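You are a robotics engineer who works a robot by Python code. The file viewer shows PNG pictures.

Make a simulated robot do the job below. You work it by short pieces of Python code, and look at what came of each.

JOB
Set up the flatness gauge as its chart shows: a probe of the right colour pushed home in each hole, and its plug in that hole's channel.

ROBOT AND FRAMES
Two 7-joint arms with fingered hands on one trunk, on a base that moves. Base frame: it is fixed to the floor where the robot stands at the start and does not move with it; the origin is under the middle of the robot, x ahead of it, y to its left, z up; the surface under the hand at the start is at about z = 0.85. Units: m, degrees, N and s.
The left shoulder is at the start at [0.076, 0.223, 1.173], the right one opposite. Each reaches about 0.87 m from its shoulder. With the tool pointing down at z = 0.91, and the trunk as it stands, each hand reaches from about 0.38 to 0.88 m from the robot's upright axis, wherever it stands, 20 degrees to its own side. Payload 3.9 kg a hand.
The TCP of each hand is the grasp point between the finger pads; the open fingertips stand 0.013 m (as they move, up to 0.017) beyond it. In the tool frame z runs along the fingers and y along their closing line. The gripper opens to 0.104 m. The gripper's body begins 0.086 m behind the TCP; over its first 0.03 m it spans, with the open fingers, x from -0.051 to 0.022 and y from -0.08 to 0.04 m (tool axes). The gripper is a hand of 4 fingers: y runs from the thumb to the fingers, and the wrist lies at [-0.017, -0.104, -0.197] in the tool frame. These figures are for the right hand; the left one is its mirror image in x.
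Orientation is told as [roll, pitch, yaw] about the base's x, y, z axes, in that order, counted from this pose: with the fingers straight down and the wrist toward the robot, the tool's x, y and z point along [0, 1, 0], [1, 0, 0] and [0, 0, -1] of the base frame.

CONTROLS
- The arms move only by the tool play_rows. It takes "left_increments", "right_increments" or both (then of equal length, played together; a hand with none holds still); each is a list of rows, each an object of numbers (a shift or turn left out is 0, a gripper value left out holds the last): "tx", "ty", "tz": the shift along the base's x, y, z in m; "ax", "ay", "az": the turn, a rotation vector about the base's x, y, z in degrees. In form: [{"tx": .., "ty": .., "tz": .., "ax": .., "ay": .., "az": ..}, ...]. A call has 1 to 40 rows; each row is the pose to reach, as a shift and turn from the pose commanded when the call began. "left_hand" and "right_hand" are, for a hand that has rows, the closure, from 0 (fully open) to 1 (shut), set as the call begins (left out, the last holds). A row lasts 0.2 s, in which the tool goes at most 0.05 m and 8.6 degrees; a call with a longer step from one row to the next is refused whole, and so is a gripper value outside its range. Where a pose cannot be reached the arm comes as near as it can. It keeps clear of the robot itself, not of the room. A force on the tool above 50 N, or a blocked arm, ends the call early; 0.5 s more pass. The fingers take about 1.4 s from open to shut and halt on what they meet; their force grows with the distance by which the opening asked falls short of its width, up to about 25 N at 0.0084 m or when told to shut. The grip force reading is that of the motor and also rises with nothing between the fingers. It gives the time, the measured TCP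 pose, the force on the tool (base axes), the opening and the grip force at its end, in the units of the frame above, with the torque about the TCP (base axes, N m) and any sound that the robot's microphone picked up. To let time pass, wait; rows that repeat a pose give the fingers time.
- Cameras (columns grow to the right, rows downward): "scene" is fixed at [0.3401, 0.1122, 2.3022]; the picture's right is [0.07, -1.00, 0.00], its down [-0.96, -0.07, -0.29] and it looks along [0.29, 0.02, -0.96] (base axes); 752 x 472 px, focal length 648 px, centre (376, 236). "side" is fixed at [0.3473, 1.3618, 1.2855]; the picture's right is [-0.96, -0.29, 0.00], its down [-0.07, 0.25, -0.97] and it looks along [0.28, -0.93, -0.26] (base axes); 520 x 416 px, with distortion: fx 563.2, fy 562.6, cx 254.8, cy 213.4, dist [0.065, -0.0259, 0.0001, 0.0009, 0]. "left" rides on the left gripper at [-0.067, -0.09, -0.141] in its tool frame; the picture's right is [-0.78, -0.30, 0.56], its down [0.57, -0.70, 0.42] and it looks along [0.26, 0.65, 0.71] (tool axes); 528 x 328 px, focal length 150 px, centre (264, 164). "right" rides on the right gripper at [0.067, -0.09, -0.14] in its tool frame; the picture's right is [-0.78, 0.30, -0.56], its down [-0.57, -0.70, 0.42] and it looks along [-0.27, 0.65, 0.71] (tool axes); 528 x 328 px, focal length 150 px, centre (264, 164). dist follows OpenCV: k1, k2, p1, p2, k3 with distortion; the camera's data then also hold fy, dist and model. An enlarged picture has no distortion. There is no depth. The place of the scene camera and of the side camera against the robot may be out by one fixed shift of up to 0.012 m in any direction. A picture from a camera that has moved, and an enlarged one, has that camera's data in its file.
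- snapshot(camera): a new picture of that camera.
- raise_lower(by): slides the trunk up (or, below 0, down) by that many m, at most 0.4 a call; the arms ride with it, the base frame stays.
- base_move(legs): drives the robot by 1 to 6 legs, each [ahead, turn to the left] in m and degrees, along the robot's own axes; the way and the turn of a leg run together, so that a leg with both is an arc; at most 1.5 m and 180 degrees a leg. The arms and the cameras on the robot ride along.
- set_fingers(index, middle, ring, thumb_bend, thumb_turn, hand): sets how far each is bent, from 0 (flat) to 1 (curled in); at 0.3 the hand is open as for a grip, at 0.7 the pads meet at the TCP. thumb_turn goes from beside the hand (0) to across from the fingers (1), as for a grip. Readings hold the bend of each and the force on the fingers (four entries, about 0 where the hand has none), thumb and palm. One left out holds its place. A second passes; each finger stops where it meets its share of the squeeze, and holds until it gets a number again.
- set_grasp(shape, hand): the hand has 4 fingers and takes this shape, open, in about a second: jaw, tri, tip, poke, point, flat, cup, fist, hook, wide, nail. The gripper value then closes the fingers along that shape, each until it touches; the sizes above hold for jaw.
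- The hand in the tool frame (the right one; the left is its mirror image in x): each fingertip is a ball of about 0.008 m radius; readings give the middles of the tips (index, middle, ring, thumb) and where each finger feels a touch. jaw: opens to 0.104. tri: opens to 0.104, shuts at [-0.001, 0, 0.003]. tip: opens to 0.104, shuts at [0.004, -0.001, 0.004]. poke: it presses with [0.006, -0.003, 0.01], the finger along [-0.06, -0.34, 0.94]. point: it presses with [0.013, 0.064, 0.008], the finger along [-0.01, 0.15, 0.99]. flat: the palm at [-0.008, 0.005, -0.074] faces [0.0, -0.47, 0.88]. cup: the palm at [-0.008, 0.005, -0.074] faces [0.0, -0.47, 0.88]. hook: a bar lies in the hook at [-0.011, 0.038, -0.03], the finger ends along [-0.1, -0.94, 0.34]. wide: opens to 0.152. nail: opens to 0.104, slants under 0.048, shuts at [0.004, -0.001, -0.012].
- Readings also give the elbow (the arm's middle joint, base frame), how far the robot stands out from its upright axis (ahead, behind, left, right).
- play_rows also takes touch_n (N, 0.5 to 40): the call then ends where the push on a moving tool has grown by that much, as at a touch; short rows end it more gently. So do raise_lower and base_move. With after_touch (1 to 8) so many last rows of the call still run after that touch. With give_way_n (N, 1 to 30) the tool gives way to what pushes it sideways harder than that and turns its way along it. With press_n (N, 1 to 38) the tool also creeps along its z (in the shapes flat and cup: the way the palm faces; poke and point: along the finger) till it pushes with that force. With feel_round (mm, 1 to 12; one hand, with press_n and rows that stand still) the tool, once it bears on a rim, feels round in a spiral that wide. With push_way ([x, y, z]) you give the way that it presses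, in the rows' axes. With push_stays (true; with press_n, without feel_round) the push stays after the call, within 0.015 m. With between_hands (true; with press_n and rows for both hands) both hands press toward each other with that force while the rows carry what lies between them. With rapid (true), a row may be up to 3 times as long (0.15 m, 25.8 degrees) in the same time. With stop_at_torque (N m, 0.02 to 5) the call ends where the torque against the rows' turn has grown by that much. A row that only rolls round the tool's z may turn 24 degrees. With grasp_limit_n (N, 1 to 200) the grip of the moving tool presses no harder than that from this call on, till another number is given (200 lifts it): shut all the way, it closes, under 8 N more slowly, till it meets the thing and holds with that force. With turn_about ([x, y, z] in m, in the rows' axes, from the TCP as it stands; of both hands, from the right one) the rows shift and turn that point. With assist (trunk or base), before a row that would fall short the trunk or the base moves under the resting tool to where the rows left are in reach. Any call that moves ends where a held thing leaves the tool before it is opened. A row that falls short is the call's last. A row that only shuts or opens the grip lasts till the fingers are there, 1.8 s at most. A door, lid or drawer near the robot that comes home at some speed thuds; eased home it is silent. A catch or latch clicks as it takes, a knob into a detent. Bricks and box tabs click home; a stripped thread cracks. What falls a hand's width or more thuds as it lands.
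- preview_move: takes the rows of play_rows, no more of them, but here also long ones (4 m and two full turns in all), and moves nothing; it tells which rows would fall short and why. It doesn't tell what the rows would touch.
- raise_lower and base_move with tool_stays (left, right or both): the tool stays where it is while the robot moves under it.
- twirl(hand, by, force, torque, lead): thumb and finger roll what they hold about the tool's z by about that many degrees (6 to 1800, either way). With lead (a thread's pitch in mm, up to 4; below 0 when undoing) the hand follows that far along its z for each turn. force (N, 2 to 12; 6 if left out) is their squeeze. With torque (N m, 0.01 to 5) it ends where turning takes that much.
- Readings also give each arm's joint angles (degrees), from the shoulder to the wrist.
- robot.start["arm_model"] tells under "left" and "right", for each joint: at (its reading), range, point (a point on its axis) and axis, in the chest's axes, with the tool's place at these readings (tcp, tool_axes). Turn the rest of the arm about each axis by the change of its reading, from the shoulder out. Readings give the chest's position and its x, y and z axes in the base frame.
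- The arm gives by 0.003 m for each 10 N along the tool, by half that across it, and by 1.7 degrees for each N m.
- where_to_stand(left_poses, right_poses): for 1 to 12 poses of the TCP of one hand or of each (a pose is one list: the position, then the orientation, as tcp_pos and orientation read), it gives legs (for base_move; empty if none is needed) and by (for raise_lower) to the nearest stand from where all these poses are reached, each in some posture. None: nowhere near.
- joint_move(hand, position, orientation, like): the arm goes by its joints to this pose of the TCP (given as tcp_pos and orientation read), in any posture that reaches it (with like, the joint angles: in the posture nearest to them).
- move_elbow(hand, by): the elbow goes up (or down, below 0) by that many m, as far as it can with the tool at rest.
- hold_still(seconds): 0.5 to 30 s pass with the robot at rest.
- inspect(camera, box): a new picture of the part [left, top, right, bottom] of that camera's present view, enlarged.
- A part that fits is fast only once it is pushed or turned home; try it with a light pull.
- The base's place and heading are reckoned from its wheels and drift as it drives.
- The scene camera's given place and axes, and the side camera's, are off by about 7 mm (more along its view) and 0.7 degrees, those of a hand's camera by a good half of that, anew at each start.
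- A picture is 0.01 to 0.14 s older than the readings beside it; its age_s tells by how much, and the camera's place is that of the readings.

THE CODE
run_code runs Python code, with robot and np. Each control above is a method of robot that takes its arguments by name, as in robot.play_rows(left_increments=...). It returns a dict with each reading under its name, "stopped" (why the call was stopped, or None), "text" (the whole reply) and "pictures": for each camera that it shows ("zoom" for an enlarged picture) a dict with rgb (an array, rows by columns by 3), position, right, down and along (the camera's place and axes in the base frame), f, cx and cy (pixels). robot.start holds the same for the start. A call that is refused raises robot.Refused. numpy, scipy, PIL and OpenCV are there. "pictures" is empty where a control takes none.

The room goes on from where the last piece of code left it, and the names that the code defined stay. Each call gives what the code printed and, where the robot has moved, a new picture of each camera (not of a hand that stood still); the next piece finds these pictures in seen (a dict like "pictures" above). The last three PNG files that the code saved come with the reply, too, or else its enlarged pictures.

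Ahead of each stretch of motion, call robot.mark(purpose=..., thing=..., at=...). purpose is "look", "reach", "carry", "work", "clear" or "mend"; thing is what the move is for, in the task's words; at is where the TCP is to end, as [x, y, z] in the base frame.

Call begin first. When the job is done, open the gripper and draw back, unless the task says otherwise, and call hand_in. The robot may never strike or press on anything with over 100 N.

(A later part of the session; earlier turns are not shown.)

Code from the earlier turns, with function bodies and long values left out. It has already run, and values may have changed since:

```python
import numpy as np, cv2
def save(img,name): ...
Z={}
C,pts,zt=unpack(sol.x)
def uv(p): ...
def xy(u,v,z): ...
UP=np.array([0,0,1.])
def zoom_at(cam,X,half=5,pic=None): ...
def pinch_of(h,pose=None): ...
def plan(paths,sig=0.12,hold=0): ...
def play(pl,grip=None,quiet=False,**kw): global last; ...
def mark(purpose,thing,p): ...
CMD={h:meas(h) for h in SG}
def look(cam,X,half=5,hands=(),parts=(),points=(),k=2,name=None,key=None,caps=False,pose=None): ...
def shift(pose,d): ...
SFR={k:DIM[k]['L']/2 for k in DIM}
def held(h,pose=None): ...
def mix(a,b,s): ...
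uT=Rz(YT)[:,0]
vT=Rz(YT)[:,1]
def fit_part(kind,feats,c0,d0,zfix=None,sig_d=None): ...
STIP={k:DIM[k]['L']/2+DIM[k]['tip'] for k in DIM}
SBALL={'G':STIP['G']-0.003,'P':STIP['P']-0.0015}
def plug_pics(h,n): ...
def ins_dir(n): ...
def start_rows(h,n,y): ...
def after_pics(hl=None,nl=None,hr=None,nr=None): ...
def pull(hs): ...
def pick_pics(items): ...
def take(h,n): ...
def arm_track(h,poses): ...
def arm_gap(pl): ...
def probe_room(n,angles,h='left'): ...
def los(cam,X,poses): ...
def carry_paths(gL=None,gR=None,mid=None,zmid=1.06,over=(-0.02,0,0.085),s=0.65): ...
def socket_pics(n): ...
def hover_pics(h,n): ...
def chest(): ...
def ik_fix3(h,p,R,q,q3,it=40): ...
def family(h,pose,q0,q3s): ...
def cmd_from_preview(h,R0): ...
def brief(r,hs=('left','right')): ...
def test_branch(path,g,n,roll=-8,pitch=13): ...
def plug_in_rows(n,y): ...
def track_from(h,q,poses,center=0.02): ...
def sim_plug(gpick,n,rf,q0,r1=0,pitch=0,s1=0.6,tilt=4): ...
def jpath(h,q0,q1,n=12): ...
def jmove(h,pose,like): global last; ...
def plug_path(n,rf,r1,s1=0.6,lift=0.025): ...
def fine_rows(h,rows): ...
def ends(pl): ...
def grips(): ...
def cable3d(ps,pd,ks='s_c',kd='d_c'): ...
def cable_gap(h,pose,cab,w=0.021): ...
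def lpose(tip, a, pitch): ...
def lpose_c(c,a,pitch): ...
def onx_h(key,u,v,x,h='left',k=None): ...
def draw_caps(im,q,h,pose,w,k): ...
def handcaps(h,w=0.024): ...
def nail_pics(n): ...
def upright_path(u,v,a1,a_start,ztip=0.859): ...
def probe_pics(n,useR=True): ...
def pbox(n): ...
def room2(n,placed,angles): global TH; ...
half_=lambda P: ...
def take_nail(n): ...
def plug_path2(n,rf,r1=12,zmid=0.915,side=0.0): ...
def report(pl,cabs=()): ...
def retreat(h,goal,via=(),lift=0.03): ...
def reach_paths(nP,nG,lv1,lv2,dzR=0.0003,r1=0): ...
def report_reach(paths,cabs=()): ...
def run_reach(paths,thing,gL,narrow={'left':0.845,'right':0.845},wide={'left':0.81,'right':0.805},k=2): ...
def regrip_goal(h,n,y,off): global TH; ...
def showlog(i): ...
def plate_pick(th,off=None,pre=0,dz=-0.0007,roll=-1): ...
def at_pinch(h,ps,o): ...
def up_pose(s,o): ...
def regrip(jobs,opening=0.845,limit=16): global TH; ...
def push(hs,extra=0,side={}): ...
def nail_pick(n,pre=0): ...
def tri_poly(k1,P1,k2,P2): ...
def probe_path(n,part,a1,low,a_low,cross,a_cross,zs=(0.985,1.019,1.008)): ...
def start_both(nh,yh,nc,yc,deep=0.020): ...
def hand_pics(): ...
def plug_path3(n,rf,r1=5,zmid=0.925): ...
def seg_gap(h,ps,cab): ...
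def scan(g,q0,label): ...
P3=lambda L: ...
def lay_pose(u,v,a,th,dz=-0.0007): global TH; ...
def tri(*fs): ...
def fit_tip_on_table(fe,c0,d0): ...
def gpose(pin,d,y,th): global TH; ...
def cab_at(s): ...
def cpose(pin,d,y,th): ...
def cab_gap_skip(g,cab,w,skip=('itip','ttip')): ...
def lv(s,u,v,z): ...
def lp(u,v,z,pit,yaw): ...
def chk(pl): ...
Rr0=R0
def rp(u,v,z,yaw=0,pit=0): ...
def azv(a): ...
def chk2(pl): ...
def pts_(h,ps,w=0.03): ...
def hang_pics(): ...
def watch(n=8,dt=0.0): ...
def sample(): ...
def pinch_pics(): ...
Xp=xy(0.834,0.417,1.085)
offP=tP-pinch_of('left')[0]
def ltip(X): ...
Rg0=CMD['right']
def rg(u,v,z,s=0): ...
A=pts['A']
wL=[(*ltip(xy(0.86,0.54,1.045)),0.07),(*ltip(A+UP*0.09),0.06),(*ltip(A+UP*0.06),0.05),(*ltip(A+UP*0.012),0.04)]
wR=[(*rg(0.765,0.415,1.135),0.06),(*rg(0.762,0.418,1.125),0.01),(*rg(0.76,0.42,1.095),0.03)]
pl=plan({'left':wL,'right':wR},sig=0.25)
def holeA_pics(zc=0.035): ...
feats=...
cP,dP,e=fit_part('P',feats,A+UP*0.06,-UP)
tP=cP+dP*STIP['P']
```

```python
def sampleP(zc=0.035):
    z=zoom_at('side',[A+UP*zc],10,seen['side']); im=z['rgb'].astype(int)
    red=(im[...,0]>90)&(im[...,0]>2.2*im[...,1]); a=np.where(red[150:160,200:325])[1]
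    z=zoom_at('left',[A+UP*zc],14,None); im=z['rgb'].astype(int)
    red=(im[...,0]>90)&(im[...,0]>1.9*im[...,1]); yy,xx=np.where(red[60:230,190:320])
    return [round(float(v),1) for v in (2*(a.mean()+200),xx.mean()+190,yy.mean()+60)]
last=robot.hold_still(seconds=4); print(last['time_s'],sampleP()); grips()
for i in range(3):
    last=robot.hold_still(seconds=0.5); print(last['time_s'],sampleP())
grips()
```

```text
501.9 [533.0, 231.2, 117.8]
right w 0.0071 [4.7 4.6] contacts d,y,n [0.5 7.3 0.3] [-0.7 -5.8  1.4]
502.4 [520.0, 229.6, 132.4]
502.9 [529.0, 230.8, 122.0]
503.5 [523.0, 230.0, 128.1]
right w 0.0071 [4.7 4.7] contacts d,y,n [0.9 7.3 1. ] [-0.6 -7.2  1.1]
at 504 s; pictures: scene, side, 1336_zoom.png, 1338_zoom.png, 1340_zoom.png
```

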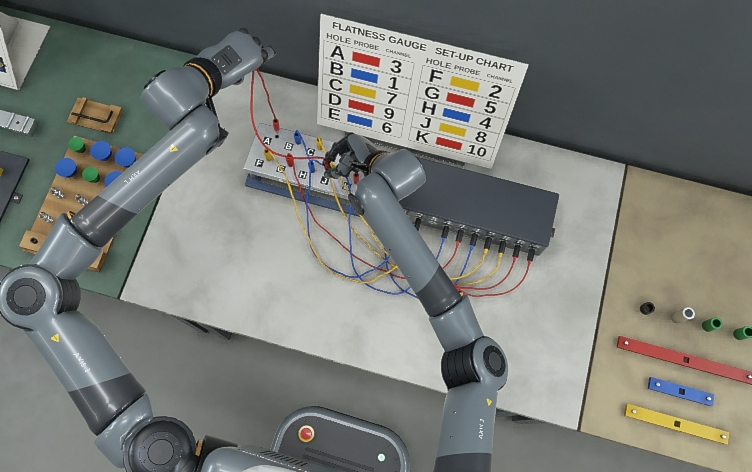

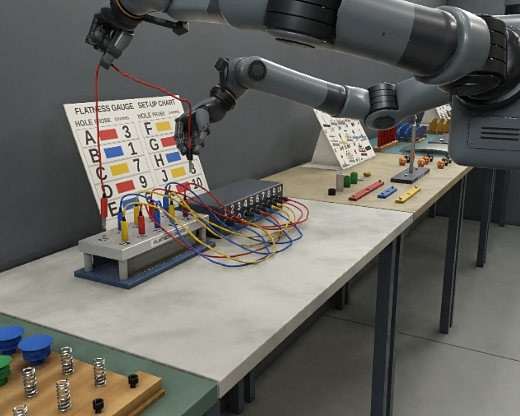

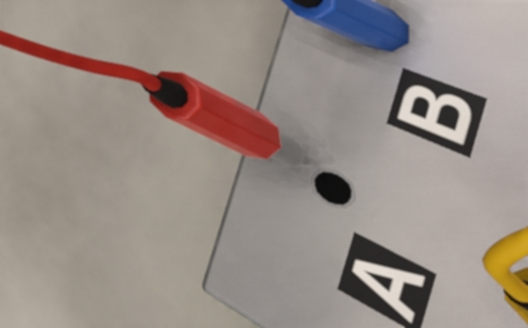

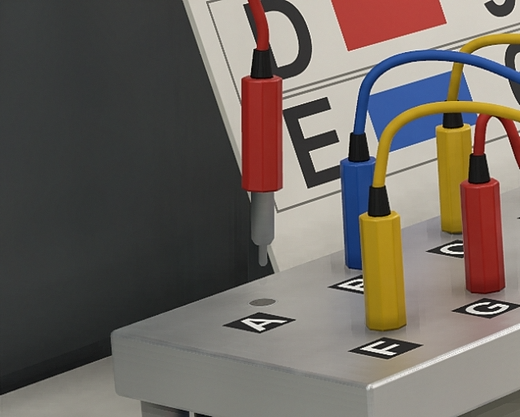

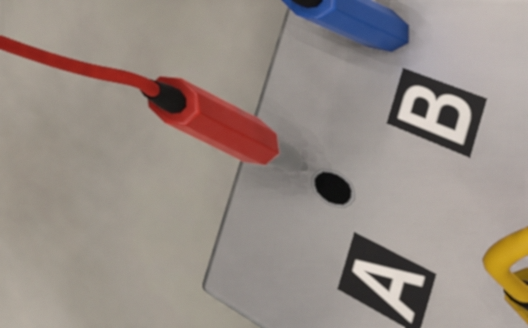

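```python
last=robot.hold_still(seconds=4); print(last['time_s'],sampleP())
for s in (0.8,0.5,0.8):
    last=robot.hold_still(seconds=s); print(last['time_s'],sampleP())
grips(); holeA_pics()
```

```text
507.5 [524.0, 230.3, 126.5]
508.3 [524.0, 230.3, 126.6]
508.8 [524.0, 230.2, 126.6]
509.6 [524.0, 230.3, 126.6]
right w 0.0071 [4.6 4.6] contacts d,y,n [0.4 7.2 1.5] [-0.1 -6.1  3.3]
at 510 s; pictures: scene, side, a.png, b.png, c.png
```

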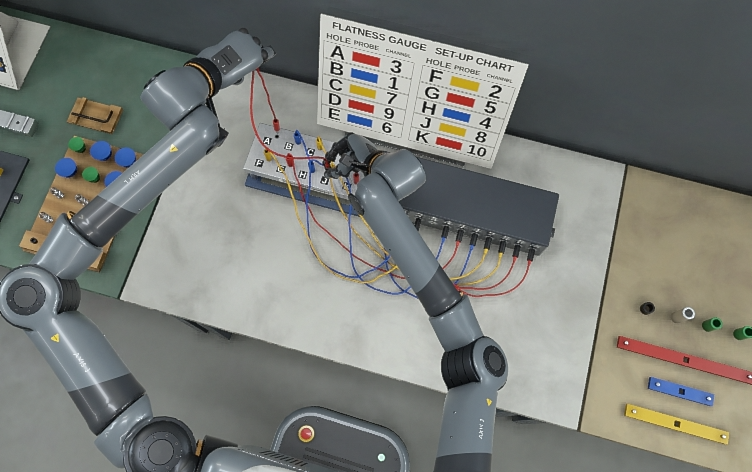

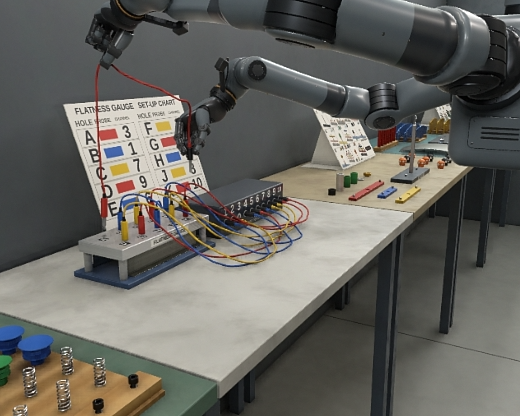

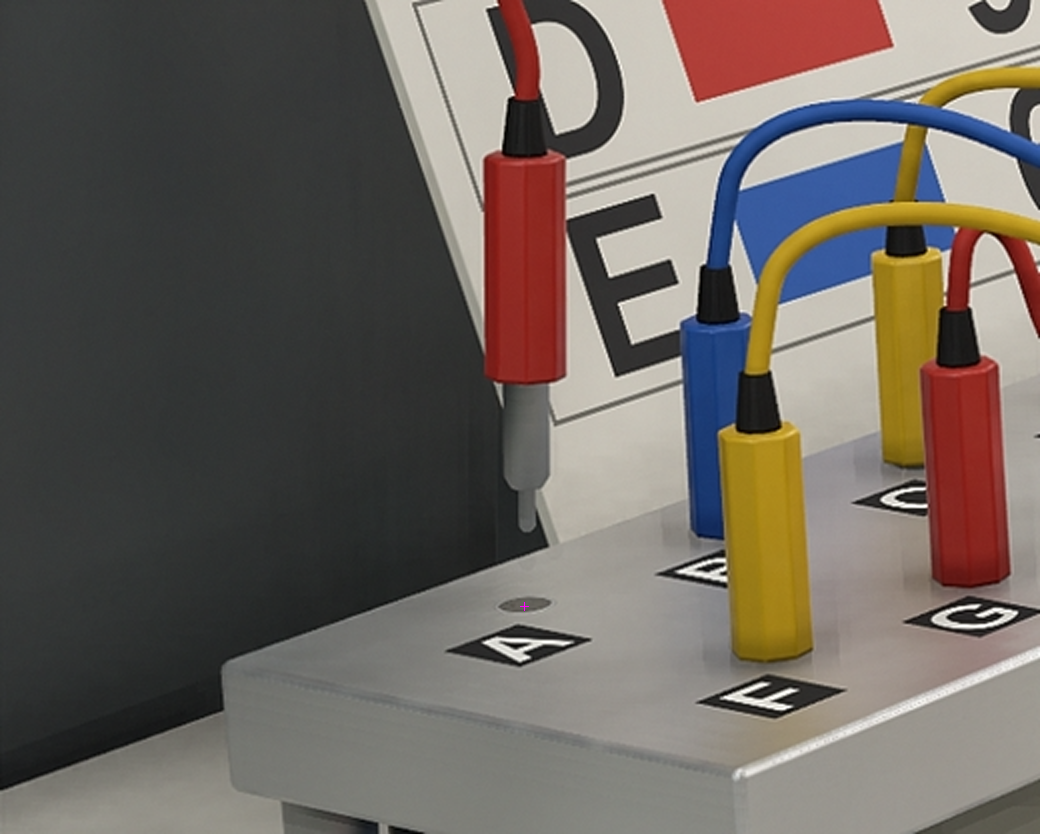

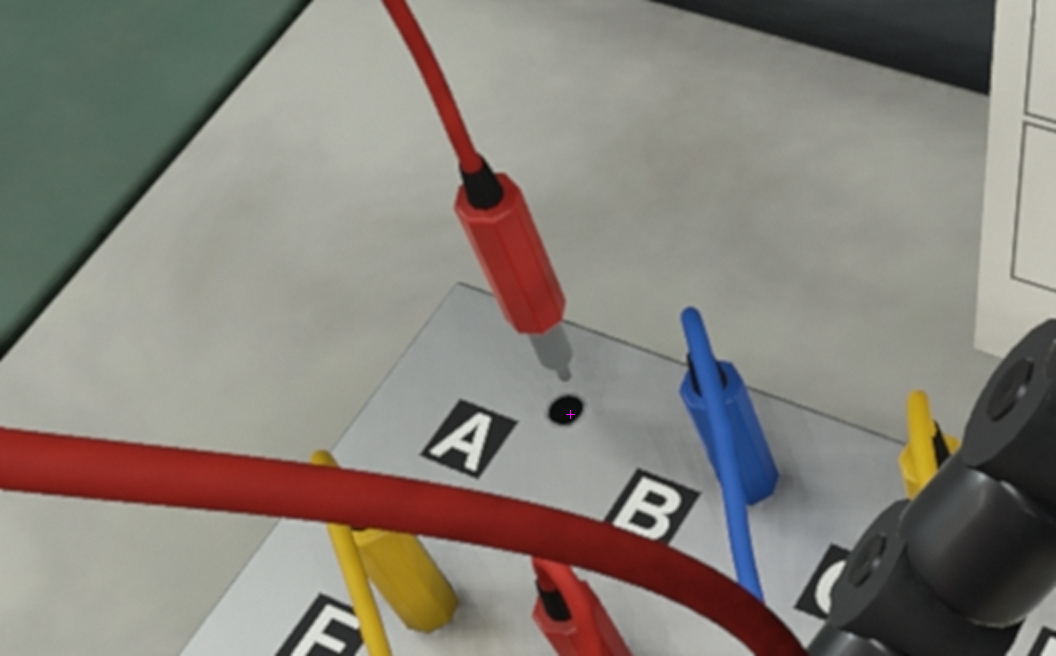

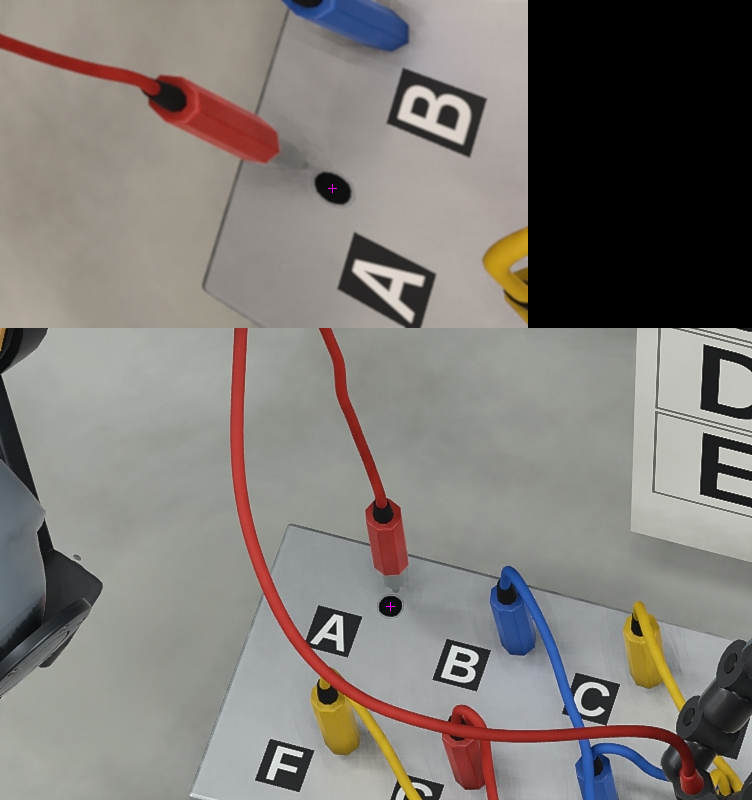

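```python
feats=[('s2',524,157+2,-SFR['P']),('s2',525,378+2,SFR['P']),('s2',527,524+2,SBALL['P']),('r2',482+4,198+4,-SFR['P']),('r2',564+4,375+4,SBALL['P']),('l2',173,98,-SFR['P']),('l2',304,166,SBALL['P']),('d2',383,187,-SFR['P']),('d2',396,264,SBALL['P'])]
cP,dP,e=fit_part('P',feats,A+UP*0.06,-UP); print(np.round(uv(cP),4),np.round(np.degrees(uv(dP)),1),e)
tP=cP+dP*STIP['P']; print('tip-A',np.round(uv(tP-A)*1000,1),'offset',np.round(uv(tP-pinch_of('left')[0]),4))
for pr in [(2,4),(2,6),(2,8),(4,6)]:
    X,e=tri(*[feats[i][:3] for i in pr]); print(pr,np.round(uv(X-A)*1000,1),e)
```

```text
[0.8701 0.5778 0.9901] [  0.1   4.5 -57.1] [0.4 0.7 0.5 1.2 1.  0.5 0.3 0.1 0.7]
tip-A [ 1.2 -3.6 11.8] offset [ 0.0219  0.0132 -0.341 ]
(2, 4) [ 1.6 -3.4 13.9] [np.float64(0.2), np.float64(0.2)]
(2, 6) [ 1.3 -3.4 13.8] [np.float64(0.1), np.float64(0.1)]
(2, 8) [ 1.1 -3.9 13.4] [np.float64(0.6), np.float64(0.6)]
(4, 6) [ 1.4 -3.5 14.2] [np.float64(0.3), np.float64(0.3)]
at 510 s; pictures: none, as the robot has not moved
```

```python
dl=-uT*0.0013+vT*0.0036
pl={'left':[shift(CMD['left'],dl*s-UP*0.0095*s) for s in np.arange(1,7)/6]}; pl['left']+=[pl['left'][-1]]*2
mark('carry','red probe to hole A, hanging by its cable',pl['left'][-1][0]-UP*0.02)
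r=play(pl); grips(); holeA_pics()
```

```text
t 511.3 | stop: - | []
  left pinch [0.8463 0.5735 1.2738] err [-0.8  1.6  0.3] 0.3° F [-0.1  0.4  0.4] w 0.0 ff [0.  0.  0.1 0.1] q [ 81  80 -70  91  79 -35  -2]
right w 0.0071 [4.6 4.6] contacts d,y,n [-0.1  7.8  1.3] [-0.5 -6.2  1.5]
at 511 s; pictures: scene, left, side, a.png, b.png, c.png
```

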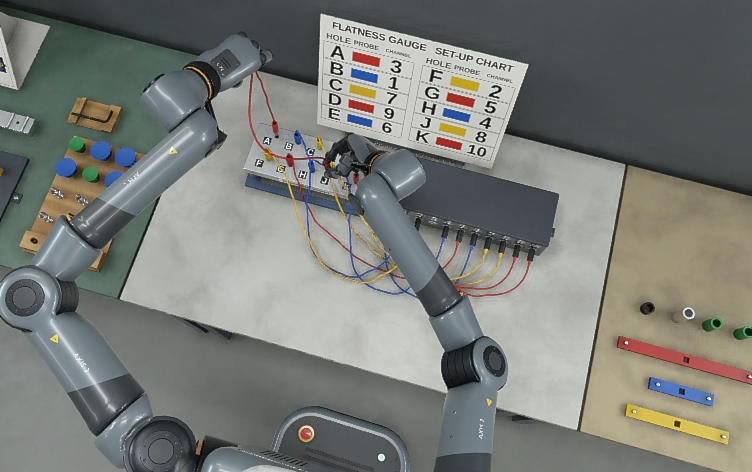

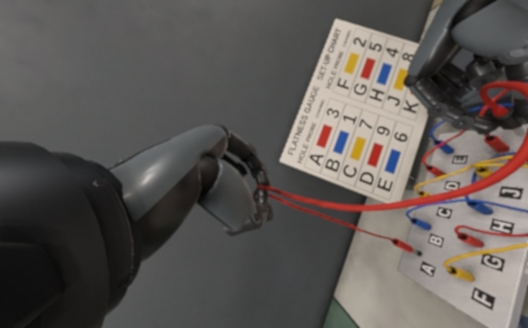

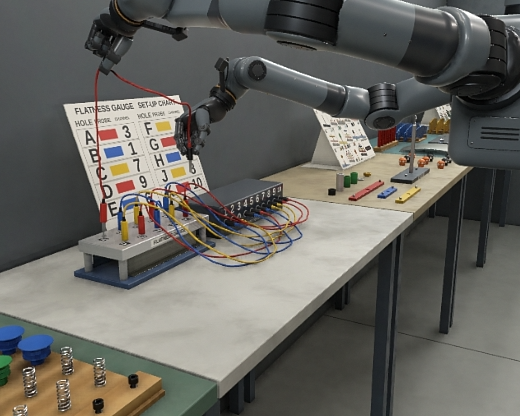

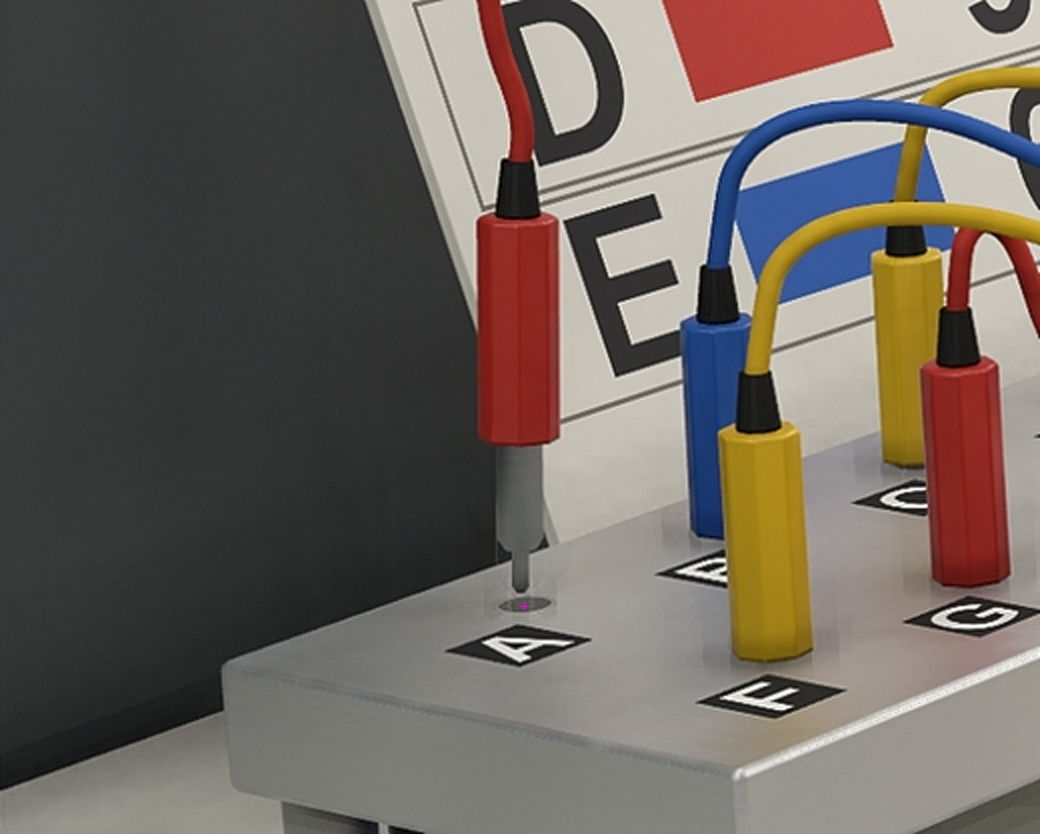

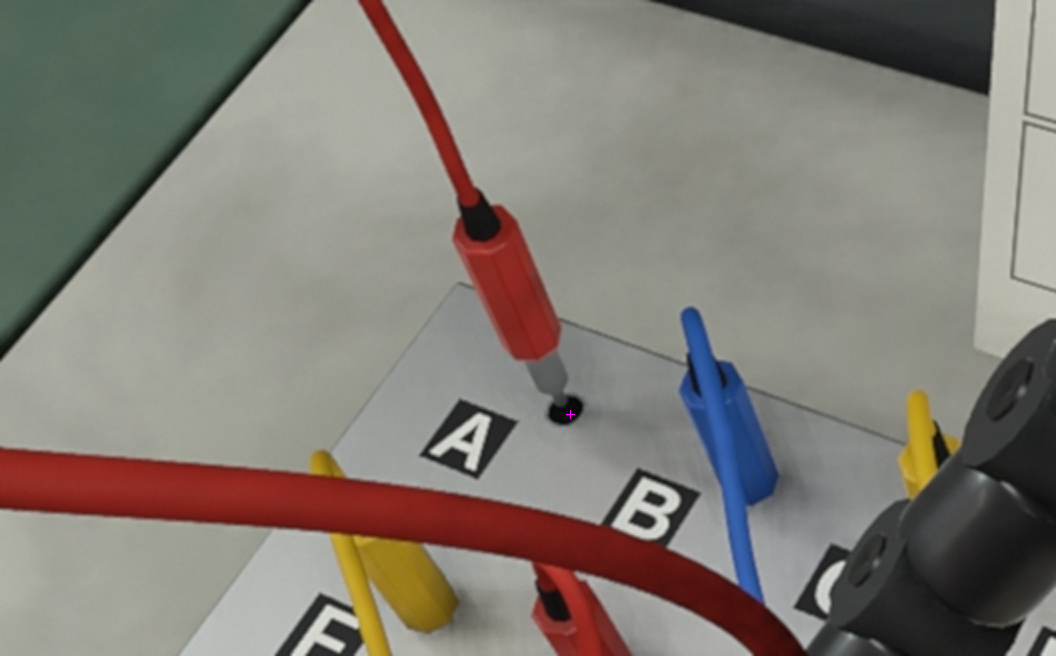

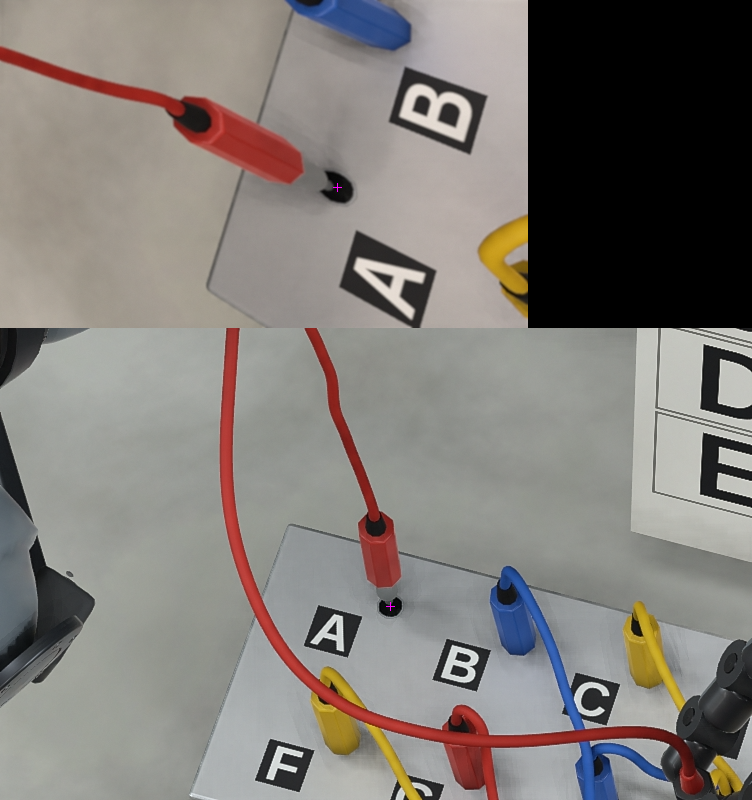

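```python
zs=[0.003,0.006,0.0085,0.011,0.0135,0.016,0.018,0.020,0.020]; vs=[0,0,0,0,0.001,0.002,0.0035,0.005,0.005]
pl={'left':[shift(CMD['left'],-UP*z_+vT*v_-uT*0.0003) for z_,v_ in zip(zs,vs)]}
r=play(pl); grips(); holeA_pics()
```

```text
t 513.2 | stop: - | []
  left pinch [0.8464 0.576  1.2544] err [-0.3 -0.9  0.9] 0.3° F [-0.4 -0.5  0.2] w 0.0 ff [0.1 0.1 0.  0.1] q [ 79  80 -70  92  77 -32  -1]
right w 0.0071 [4.7 4.6] contacts d,y,n [0.4 7.1 0.7] [-0.5 -6.6  1.9]
at 513 s; pictures: scene, left, side, a.png, b.png, c.png
```

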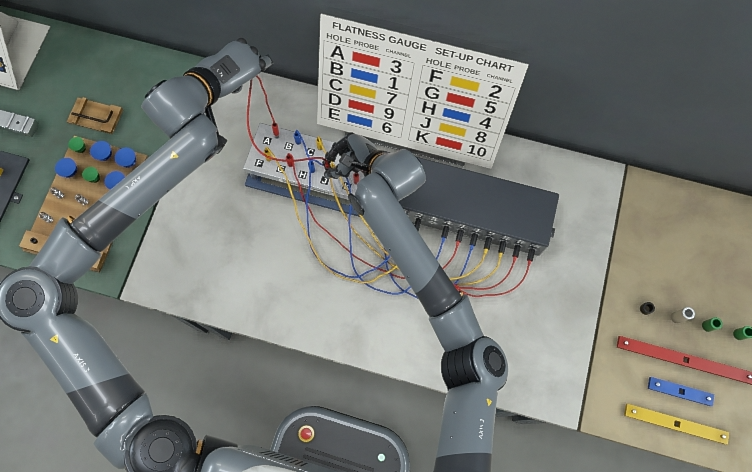

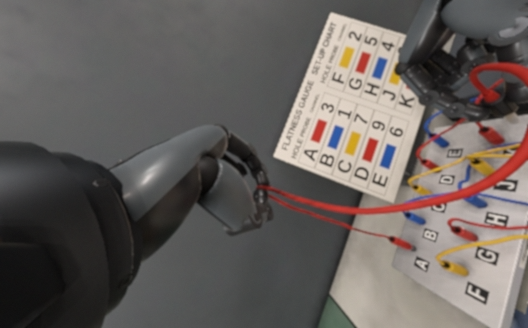

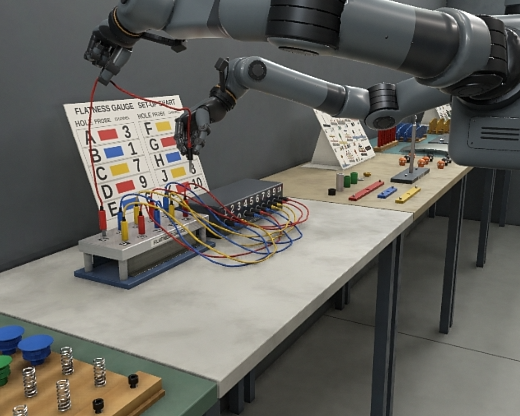

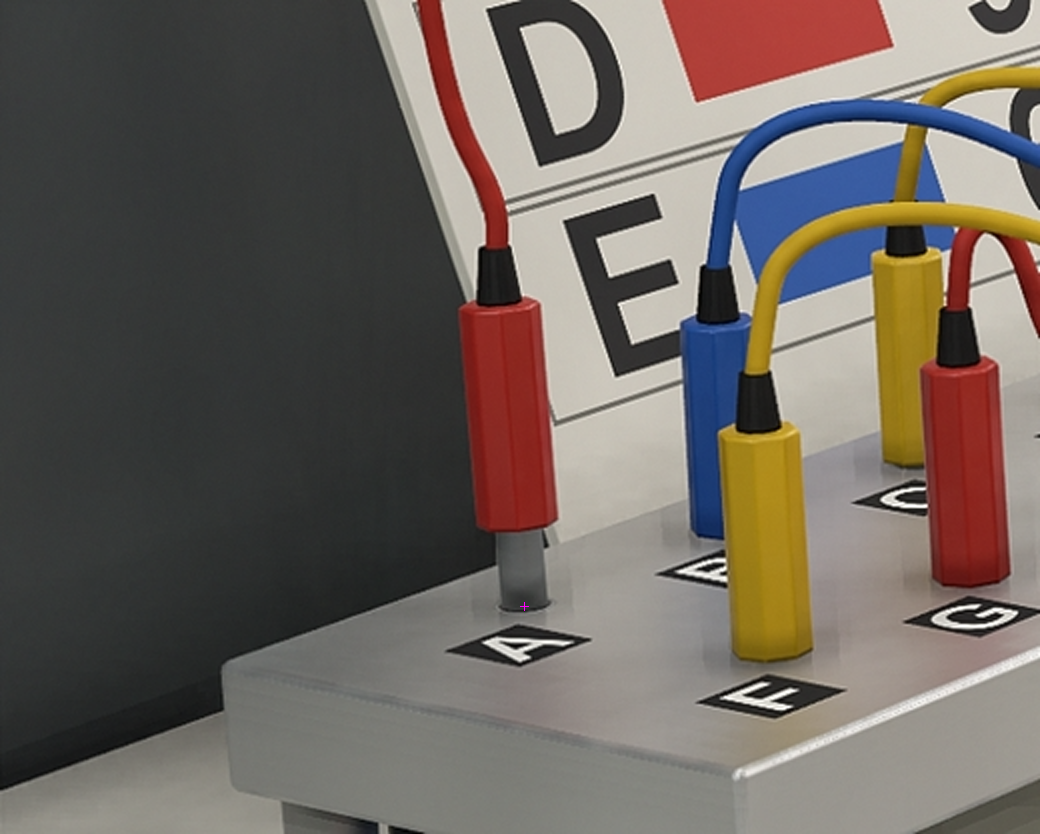

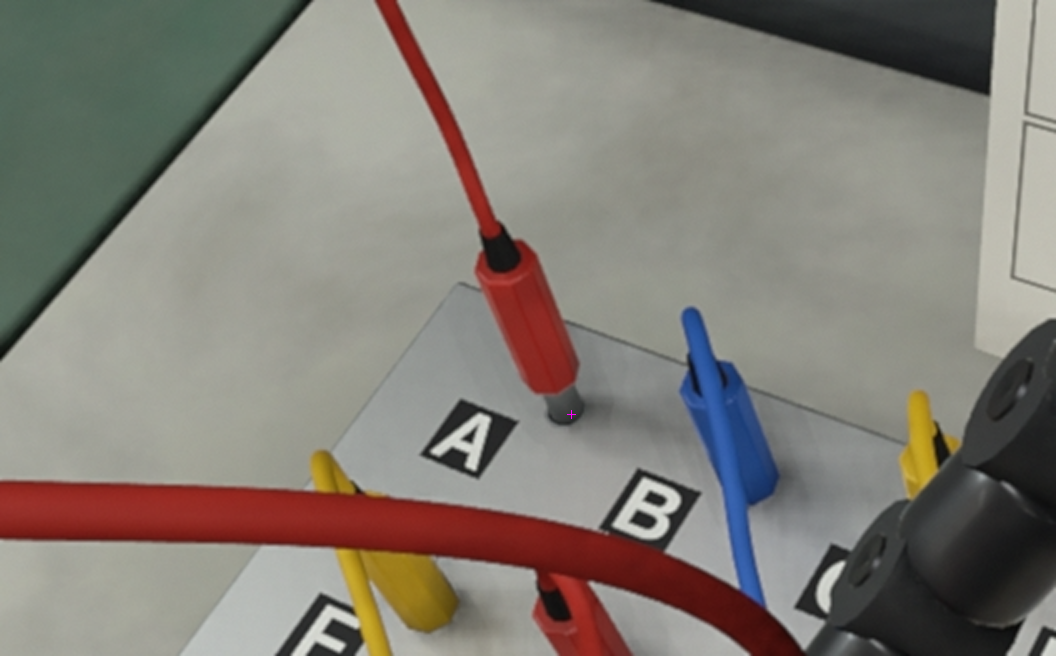

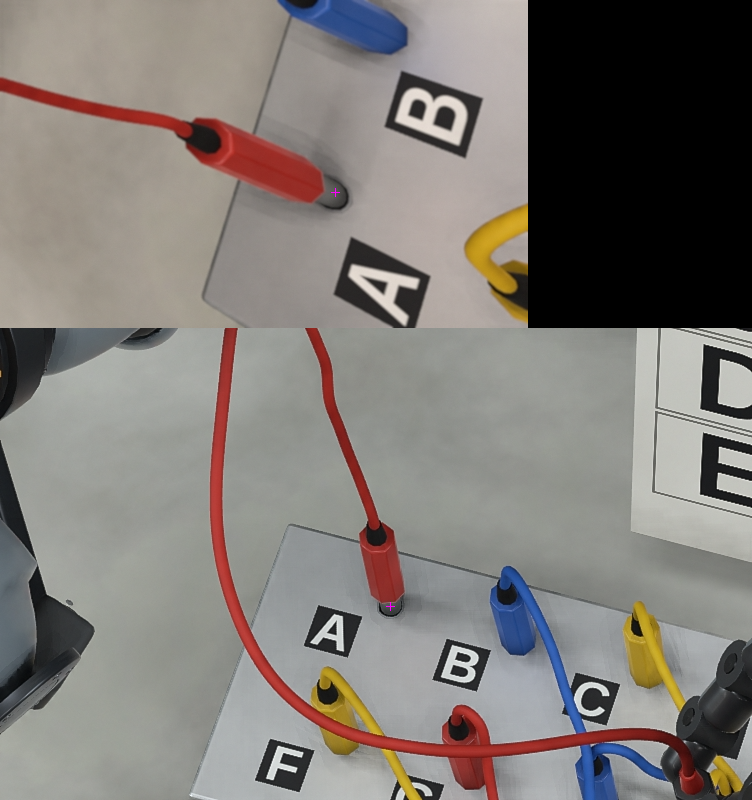

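```python
bootA=A+UP*0.062
wL=[(*lp(0.825,0.56,1.225,15,8),0.05),(*lp(0.775,0.51,1.165,10,8),0.08),(*lp(0.73,0.46,1.095,5,8),0.08)]
wR=[(*rg(0.745,0.385,1.085,0.2),0.08,25),(*rg(0.715,0.31,1.055,0.6),0.08,25),(*rg(0.70,0.245,1.015,1.0),0.08,25)]
pl=plan({'left':wL,'right':wR},sig=0.2); chk2(pl)
def spans(pl):
    print('plug span',[round(float(np.linalg.norm(pinch_of('left',a)[0]-(held('right',b)[1]-held('right',b)[2]*0.01375))),3) for a,b in zip(pl['left'][::2],pl['right'][::2])])
    print('probe span',[round(float(np.linalg.norm(pinch_of('left',a)[0]-bootA)),3) for a in pl['left'][::2]])
    print('hand gap',[round(float(min(np.linalg.norm(X[:,None]-Y[None],axis=2).min()-r1-r2 for X,r1 in pts_('left',a,0.01) for Y,r2 in pts_('right',b,0.01))),2) for a,b in zip(pl['left'][::3],pl['right'][::3])])
spans(pl)
print([np.round(uv(held('right',b)[2]),2).tolist() for b in pl['right'][::4]])
```

```text
left 25 rows; least clearance {}
right 25 rows; least clearance {}
axis gap between arms min 0.236 at row 24 {'left': 'err 0.0000 margin 25', 'right': 'err 0.0000 margin 32'}
left [[79, 80, -70, 92, 77, -32, -1, 0], [71, 84, -70, 103, 57, -29, 18, 0], [53, 83, -64, 115, 19, -32, 45, 0], [43, 77, -62, 119, -2, -40, 55, 0]]
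right [[65, 13, -41, 69, 60, -65, 58, 0], [55, 26, -48, 93, 46, -59, 43, 0], [43, 42, -54, 110, 25, -42, 24, 0], [32, 50, -56, 112, 5, -22, 10, 0]]
every row is in reach
plug span [0.234, 0.235, 0.239, 0.243, 0.243, 0.241, 0.239, 0.238, 0.236, 0.234, 0.233, 0.232, 0.232]
probe span [0.262, 0.257, 0.248, 0.239, 0.229, 0.221, 0.214, 0.21, 0.207, 0.206, 0.209, 0.212, 0.213]
hand gap [0.16, 0.16, 0.17, 0.17, 0.17, 0.16, 0.16, 0.16, 0.16]
[[0.02, -0.02, -1.0], [0.23, -0.1, -0.97], [0.5, -0.17, -0.85], [0.74, -0.18, -0.65], [0.91, -0.13, -0.4], [0.99, -0.02, -0.13], [1.0, 0.05, 0.0]]
at 513 s; pictures: scene, side
```

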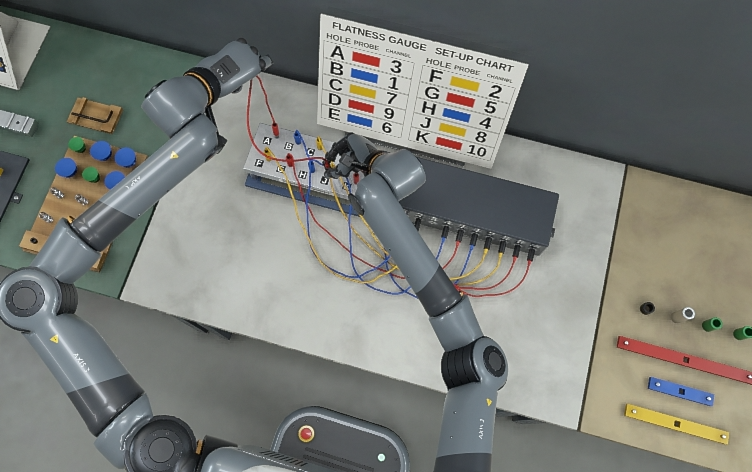

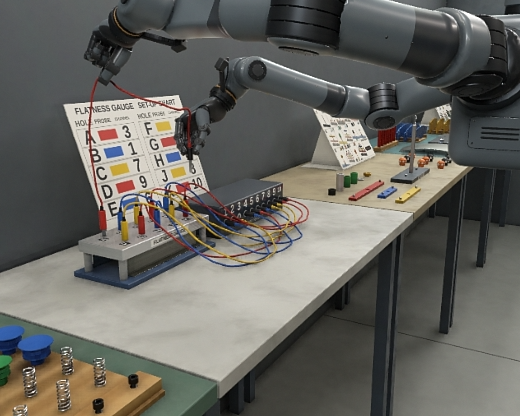

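```python
plY=pl
mark('carry','red lead: cable down to the front, plug toward channel 3',plY['right'][-1][0])
r=play({h:plY[h][:12] for h in plY}); grips()
look('side',[A+UP*0.035],10,k=2,name='a.png',key='s2',points=[A]); look('side',xy(0.80,0.5,1.08),150,k=2,name='b.png'); look('right',[pinch_of('right')[0]],18,k=1,name='c.png',hands=['right']);
```

```text
t 516.1 | stop: - | []
  left pinch [0.794  0.5295 1.19  ] err [-0.6 -0.2  1.4] 0.2° F [-0.1 -0.2  1. ] w 0.0 ff [0.  0.  0.1 0. ] q [ 66  85 -69 109  42 -28  30]
  right pinch [0.7255 0.334  1.0627] err [ 1.4  0.7 -1.5] 0.2° F [ 0.6  0.1 -0.5] w 0.0071 ff [4.5 0.  0.  4.5] q [ 51  32 -51 101  39 -54  37]
right w 0.0071 [4.5 4.5] contacts d,y,n [0.4 6.5 0.9] [-0.6 -6.4  2.3]
at 516 s; pictures: scene, right, left, side, a.png, b.png, c.png
```

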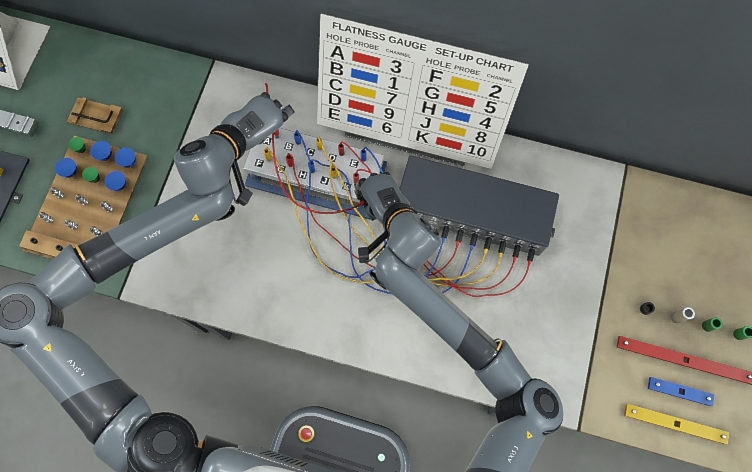

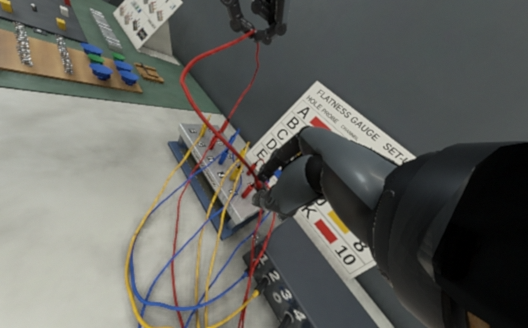

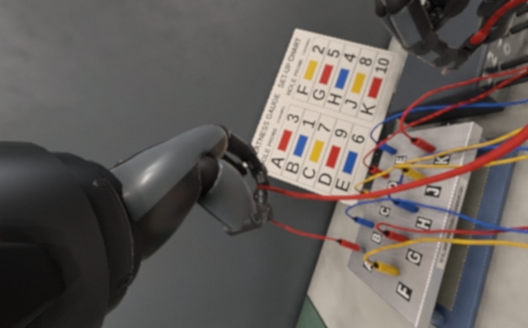

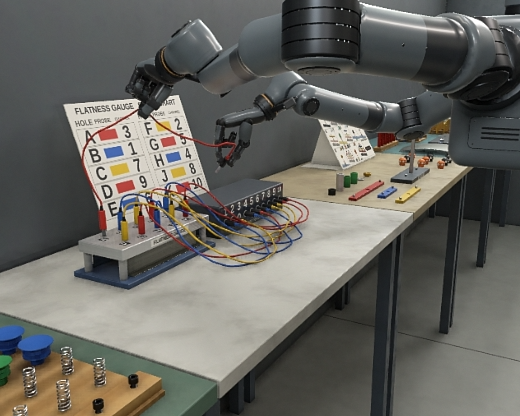

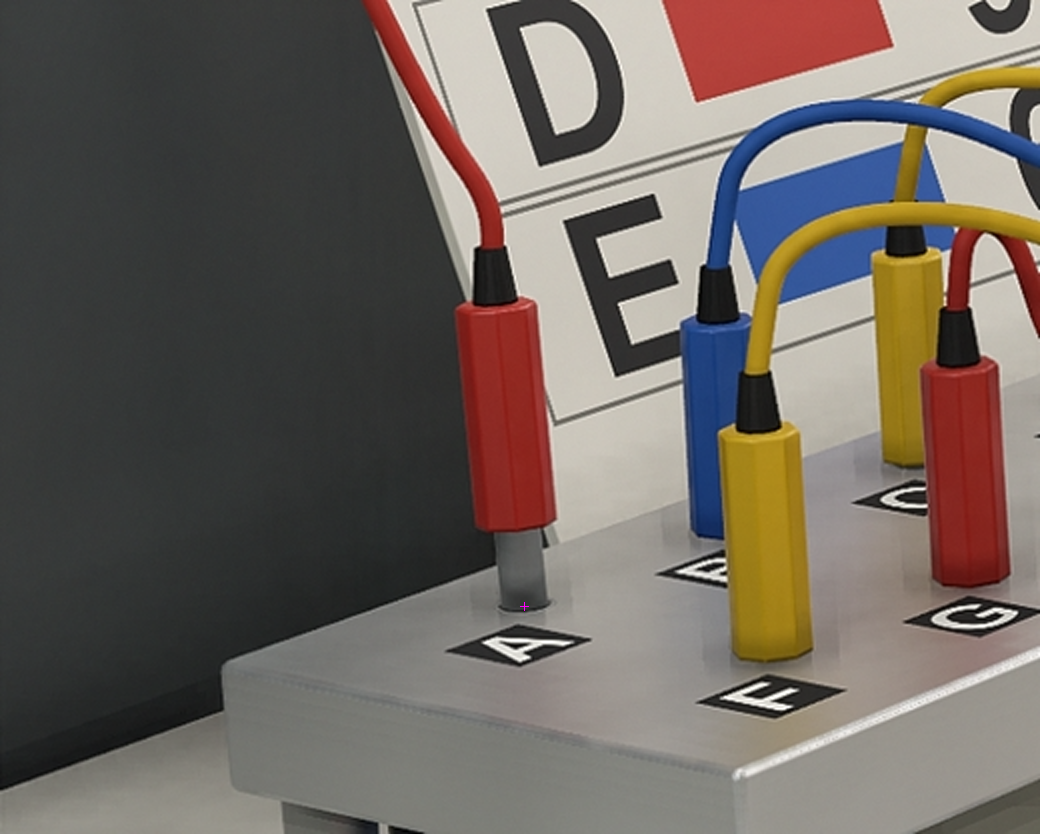

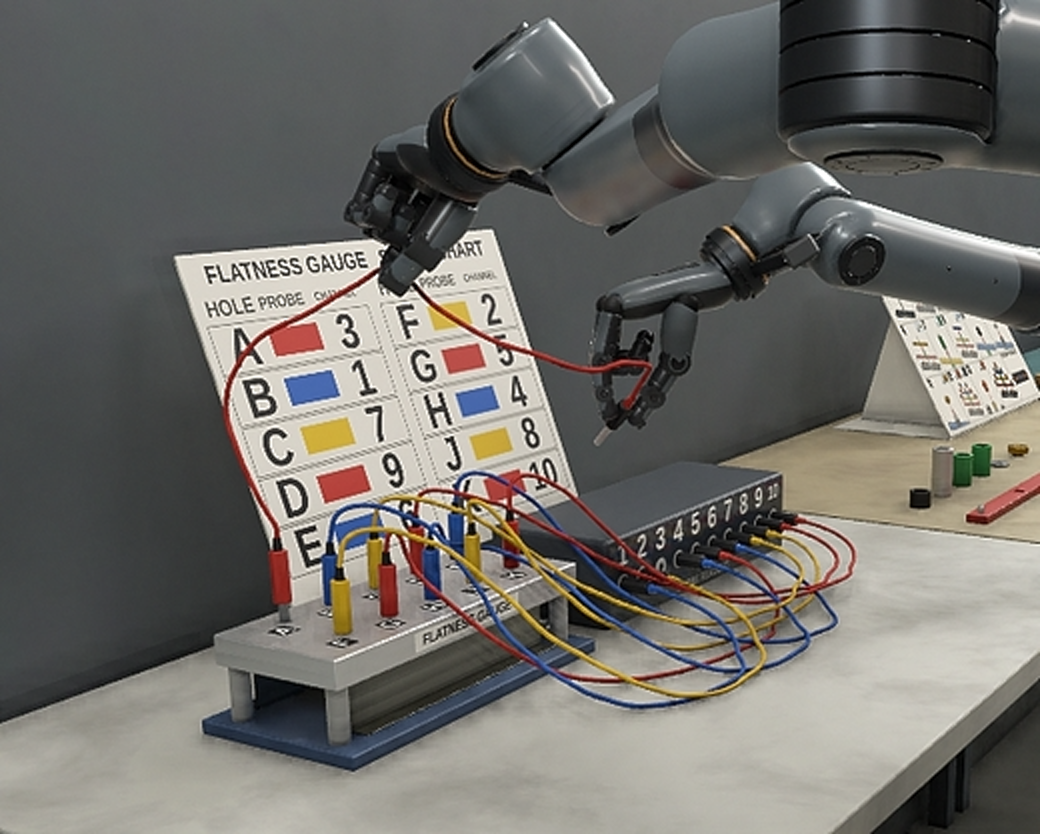

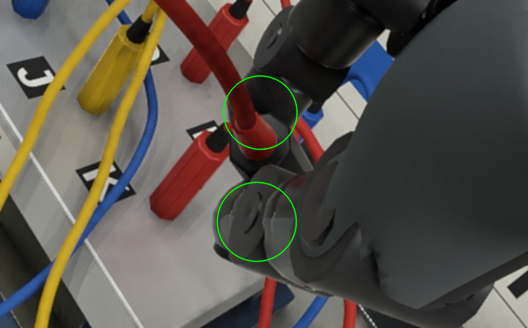

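```python
r=play({h:plY[h][12:] for h in plY}); grips()
look('side',[A+UP*0.035],10,k=2,name='a.png',key='s2',points=[A]); look('side',xy(0.78,0.45,1.02),130,k=2,name='b.png'); look('right',[pinch_of('right')[0]],18,k=1,name='c.png',hands=['right']);
```

```text
t 518.9 | stop: - | []
  left pinch [0.7288 0.46   1.0949] err [-1.3 -0.  -0.1] 0.2° F [0.6 1.4 0.5] w 0.0 ff [0.  0.1 0.1 0.1] q [ 44  78 -63 119  -2 -39  56]
  right pinch [0.7003 0.2454 1.0138] err [ 0.3  0.4 -1.2] 0.3° F [ 0.  -0.1  0.2] w 0.0071 ff [4.5 0.1 0.  4.4] q [ 32  49 -56 112   5 -22  11]
right w 0.0071 [4.5 4.4] contacts d,y,n [0.1 7.  1.6] [ 0.1 -6.6  2.1]
at 519 s; pictures: scene, right, left, side, a.png, b.png, c.png
```

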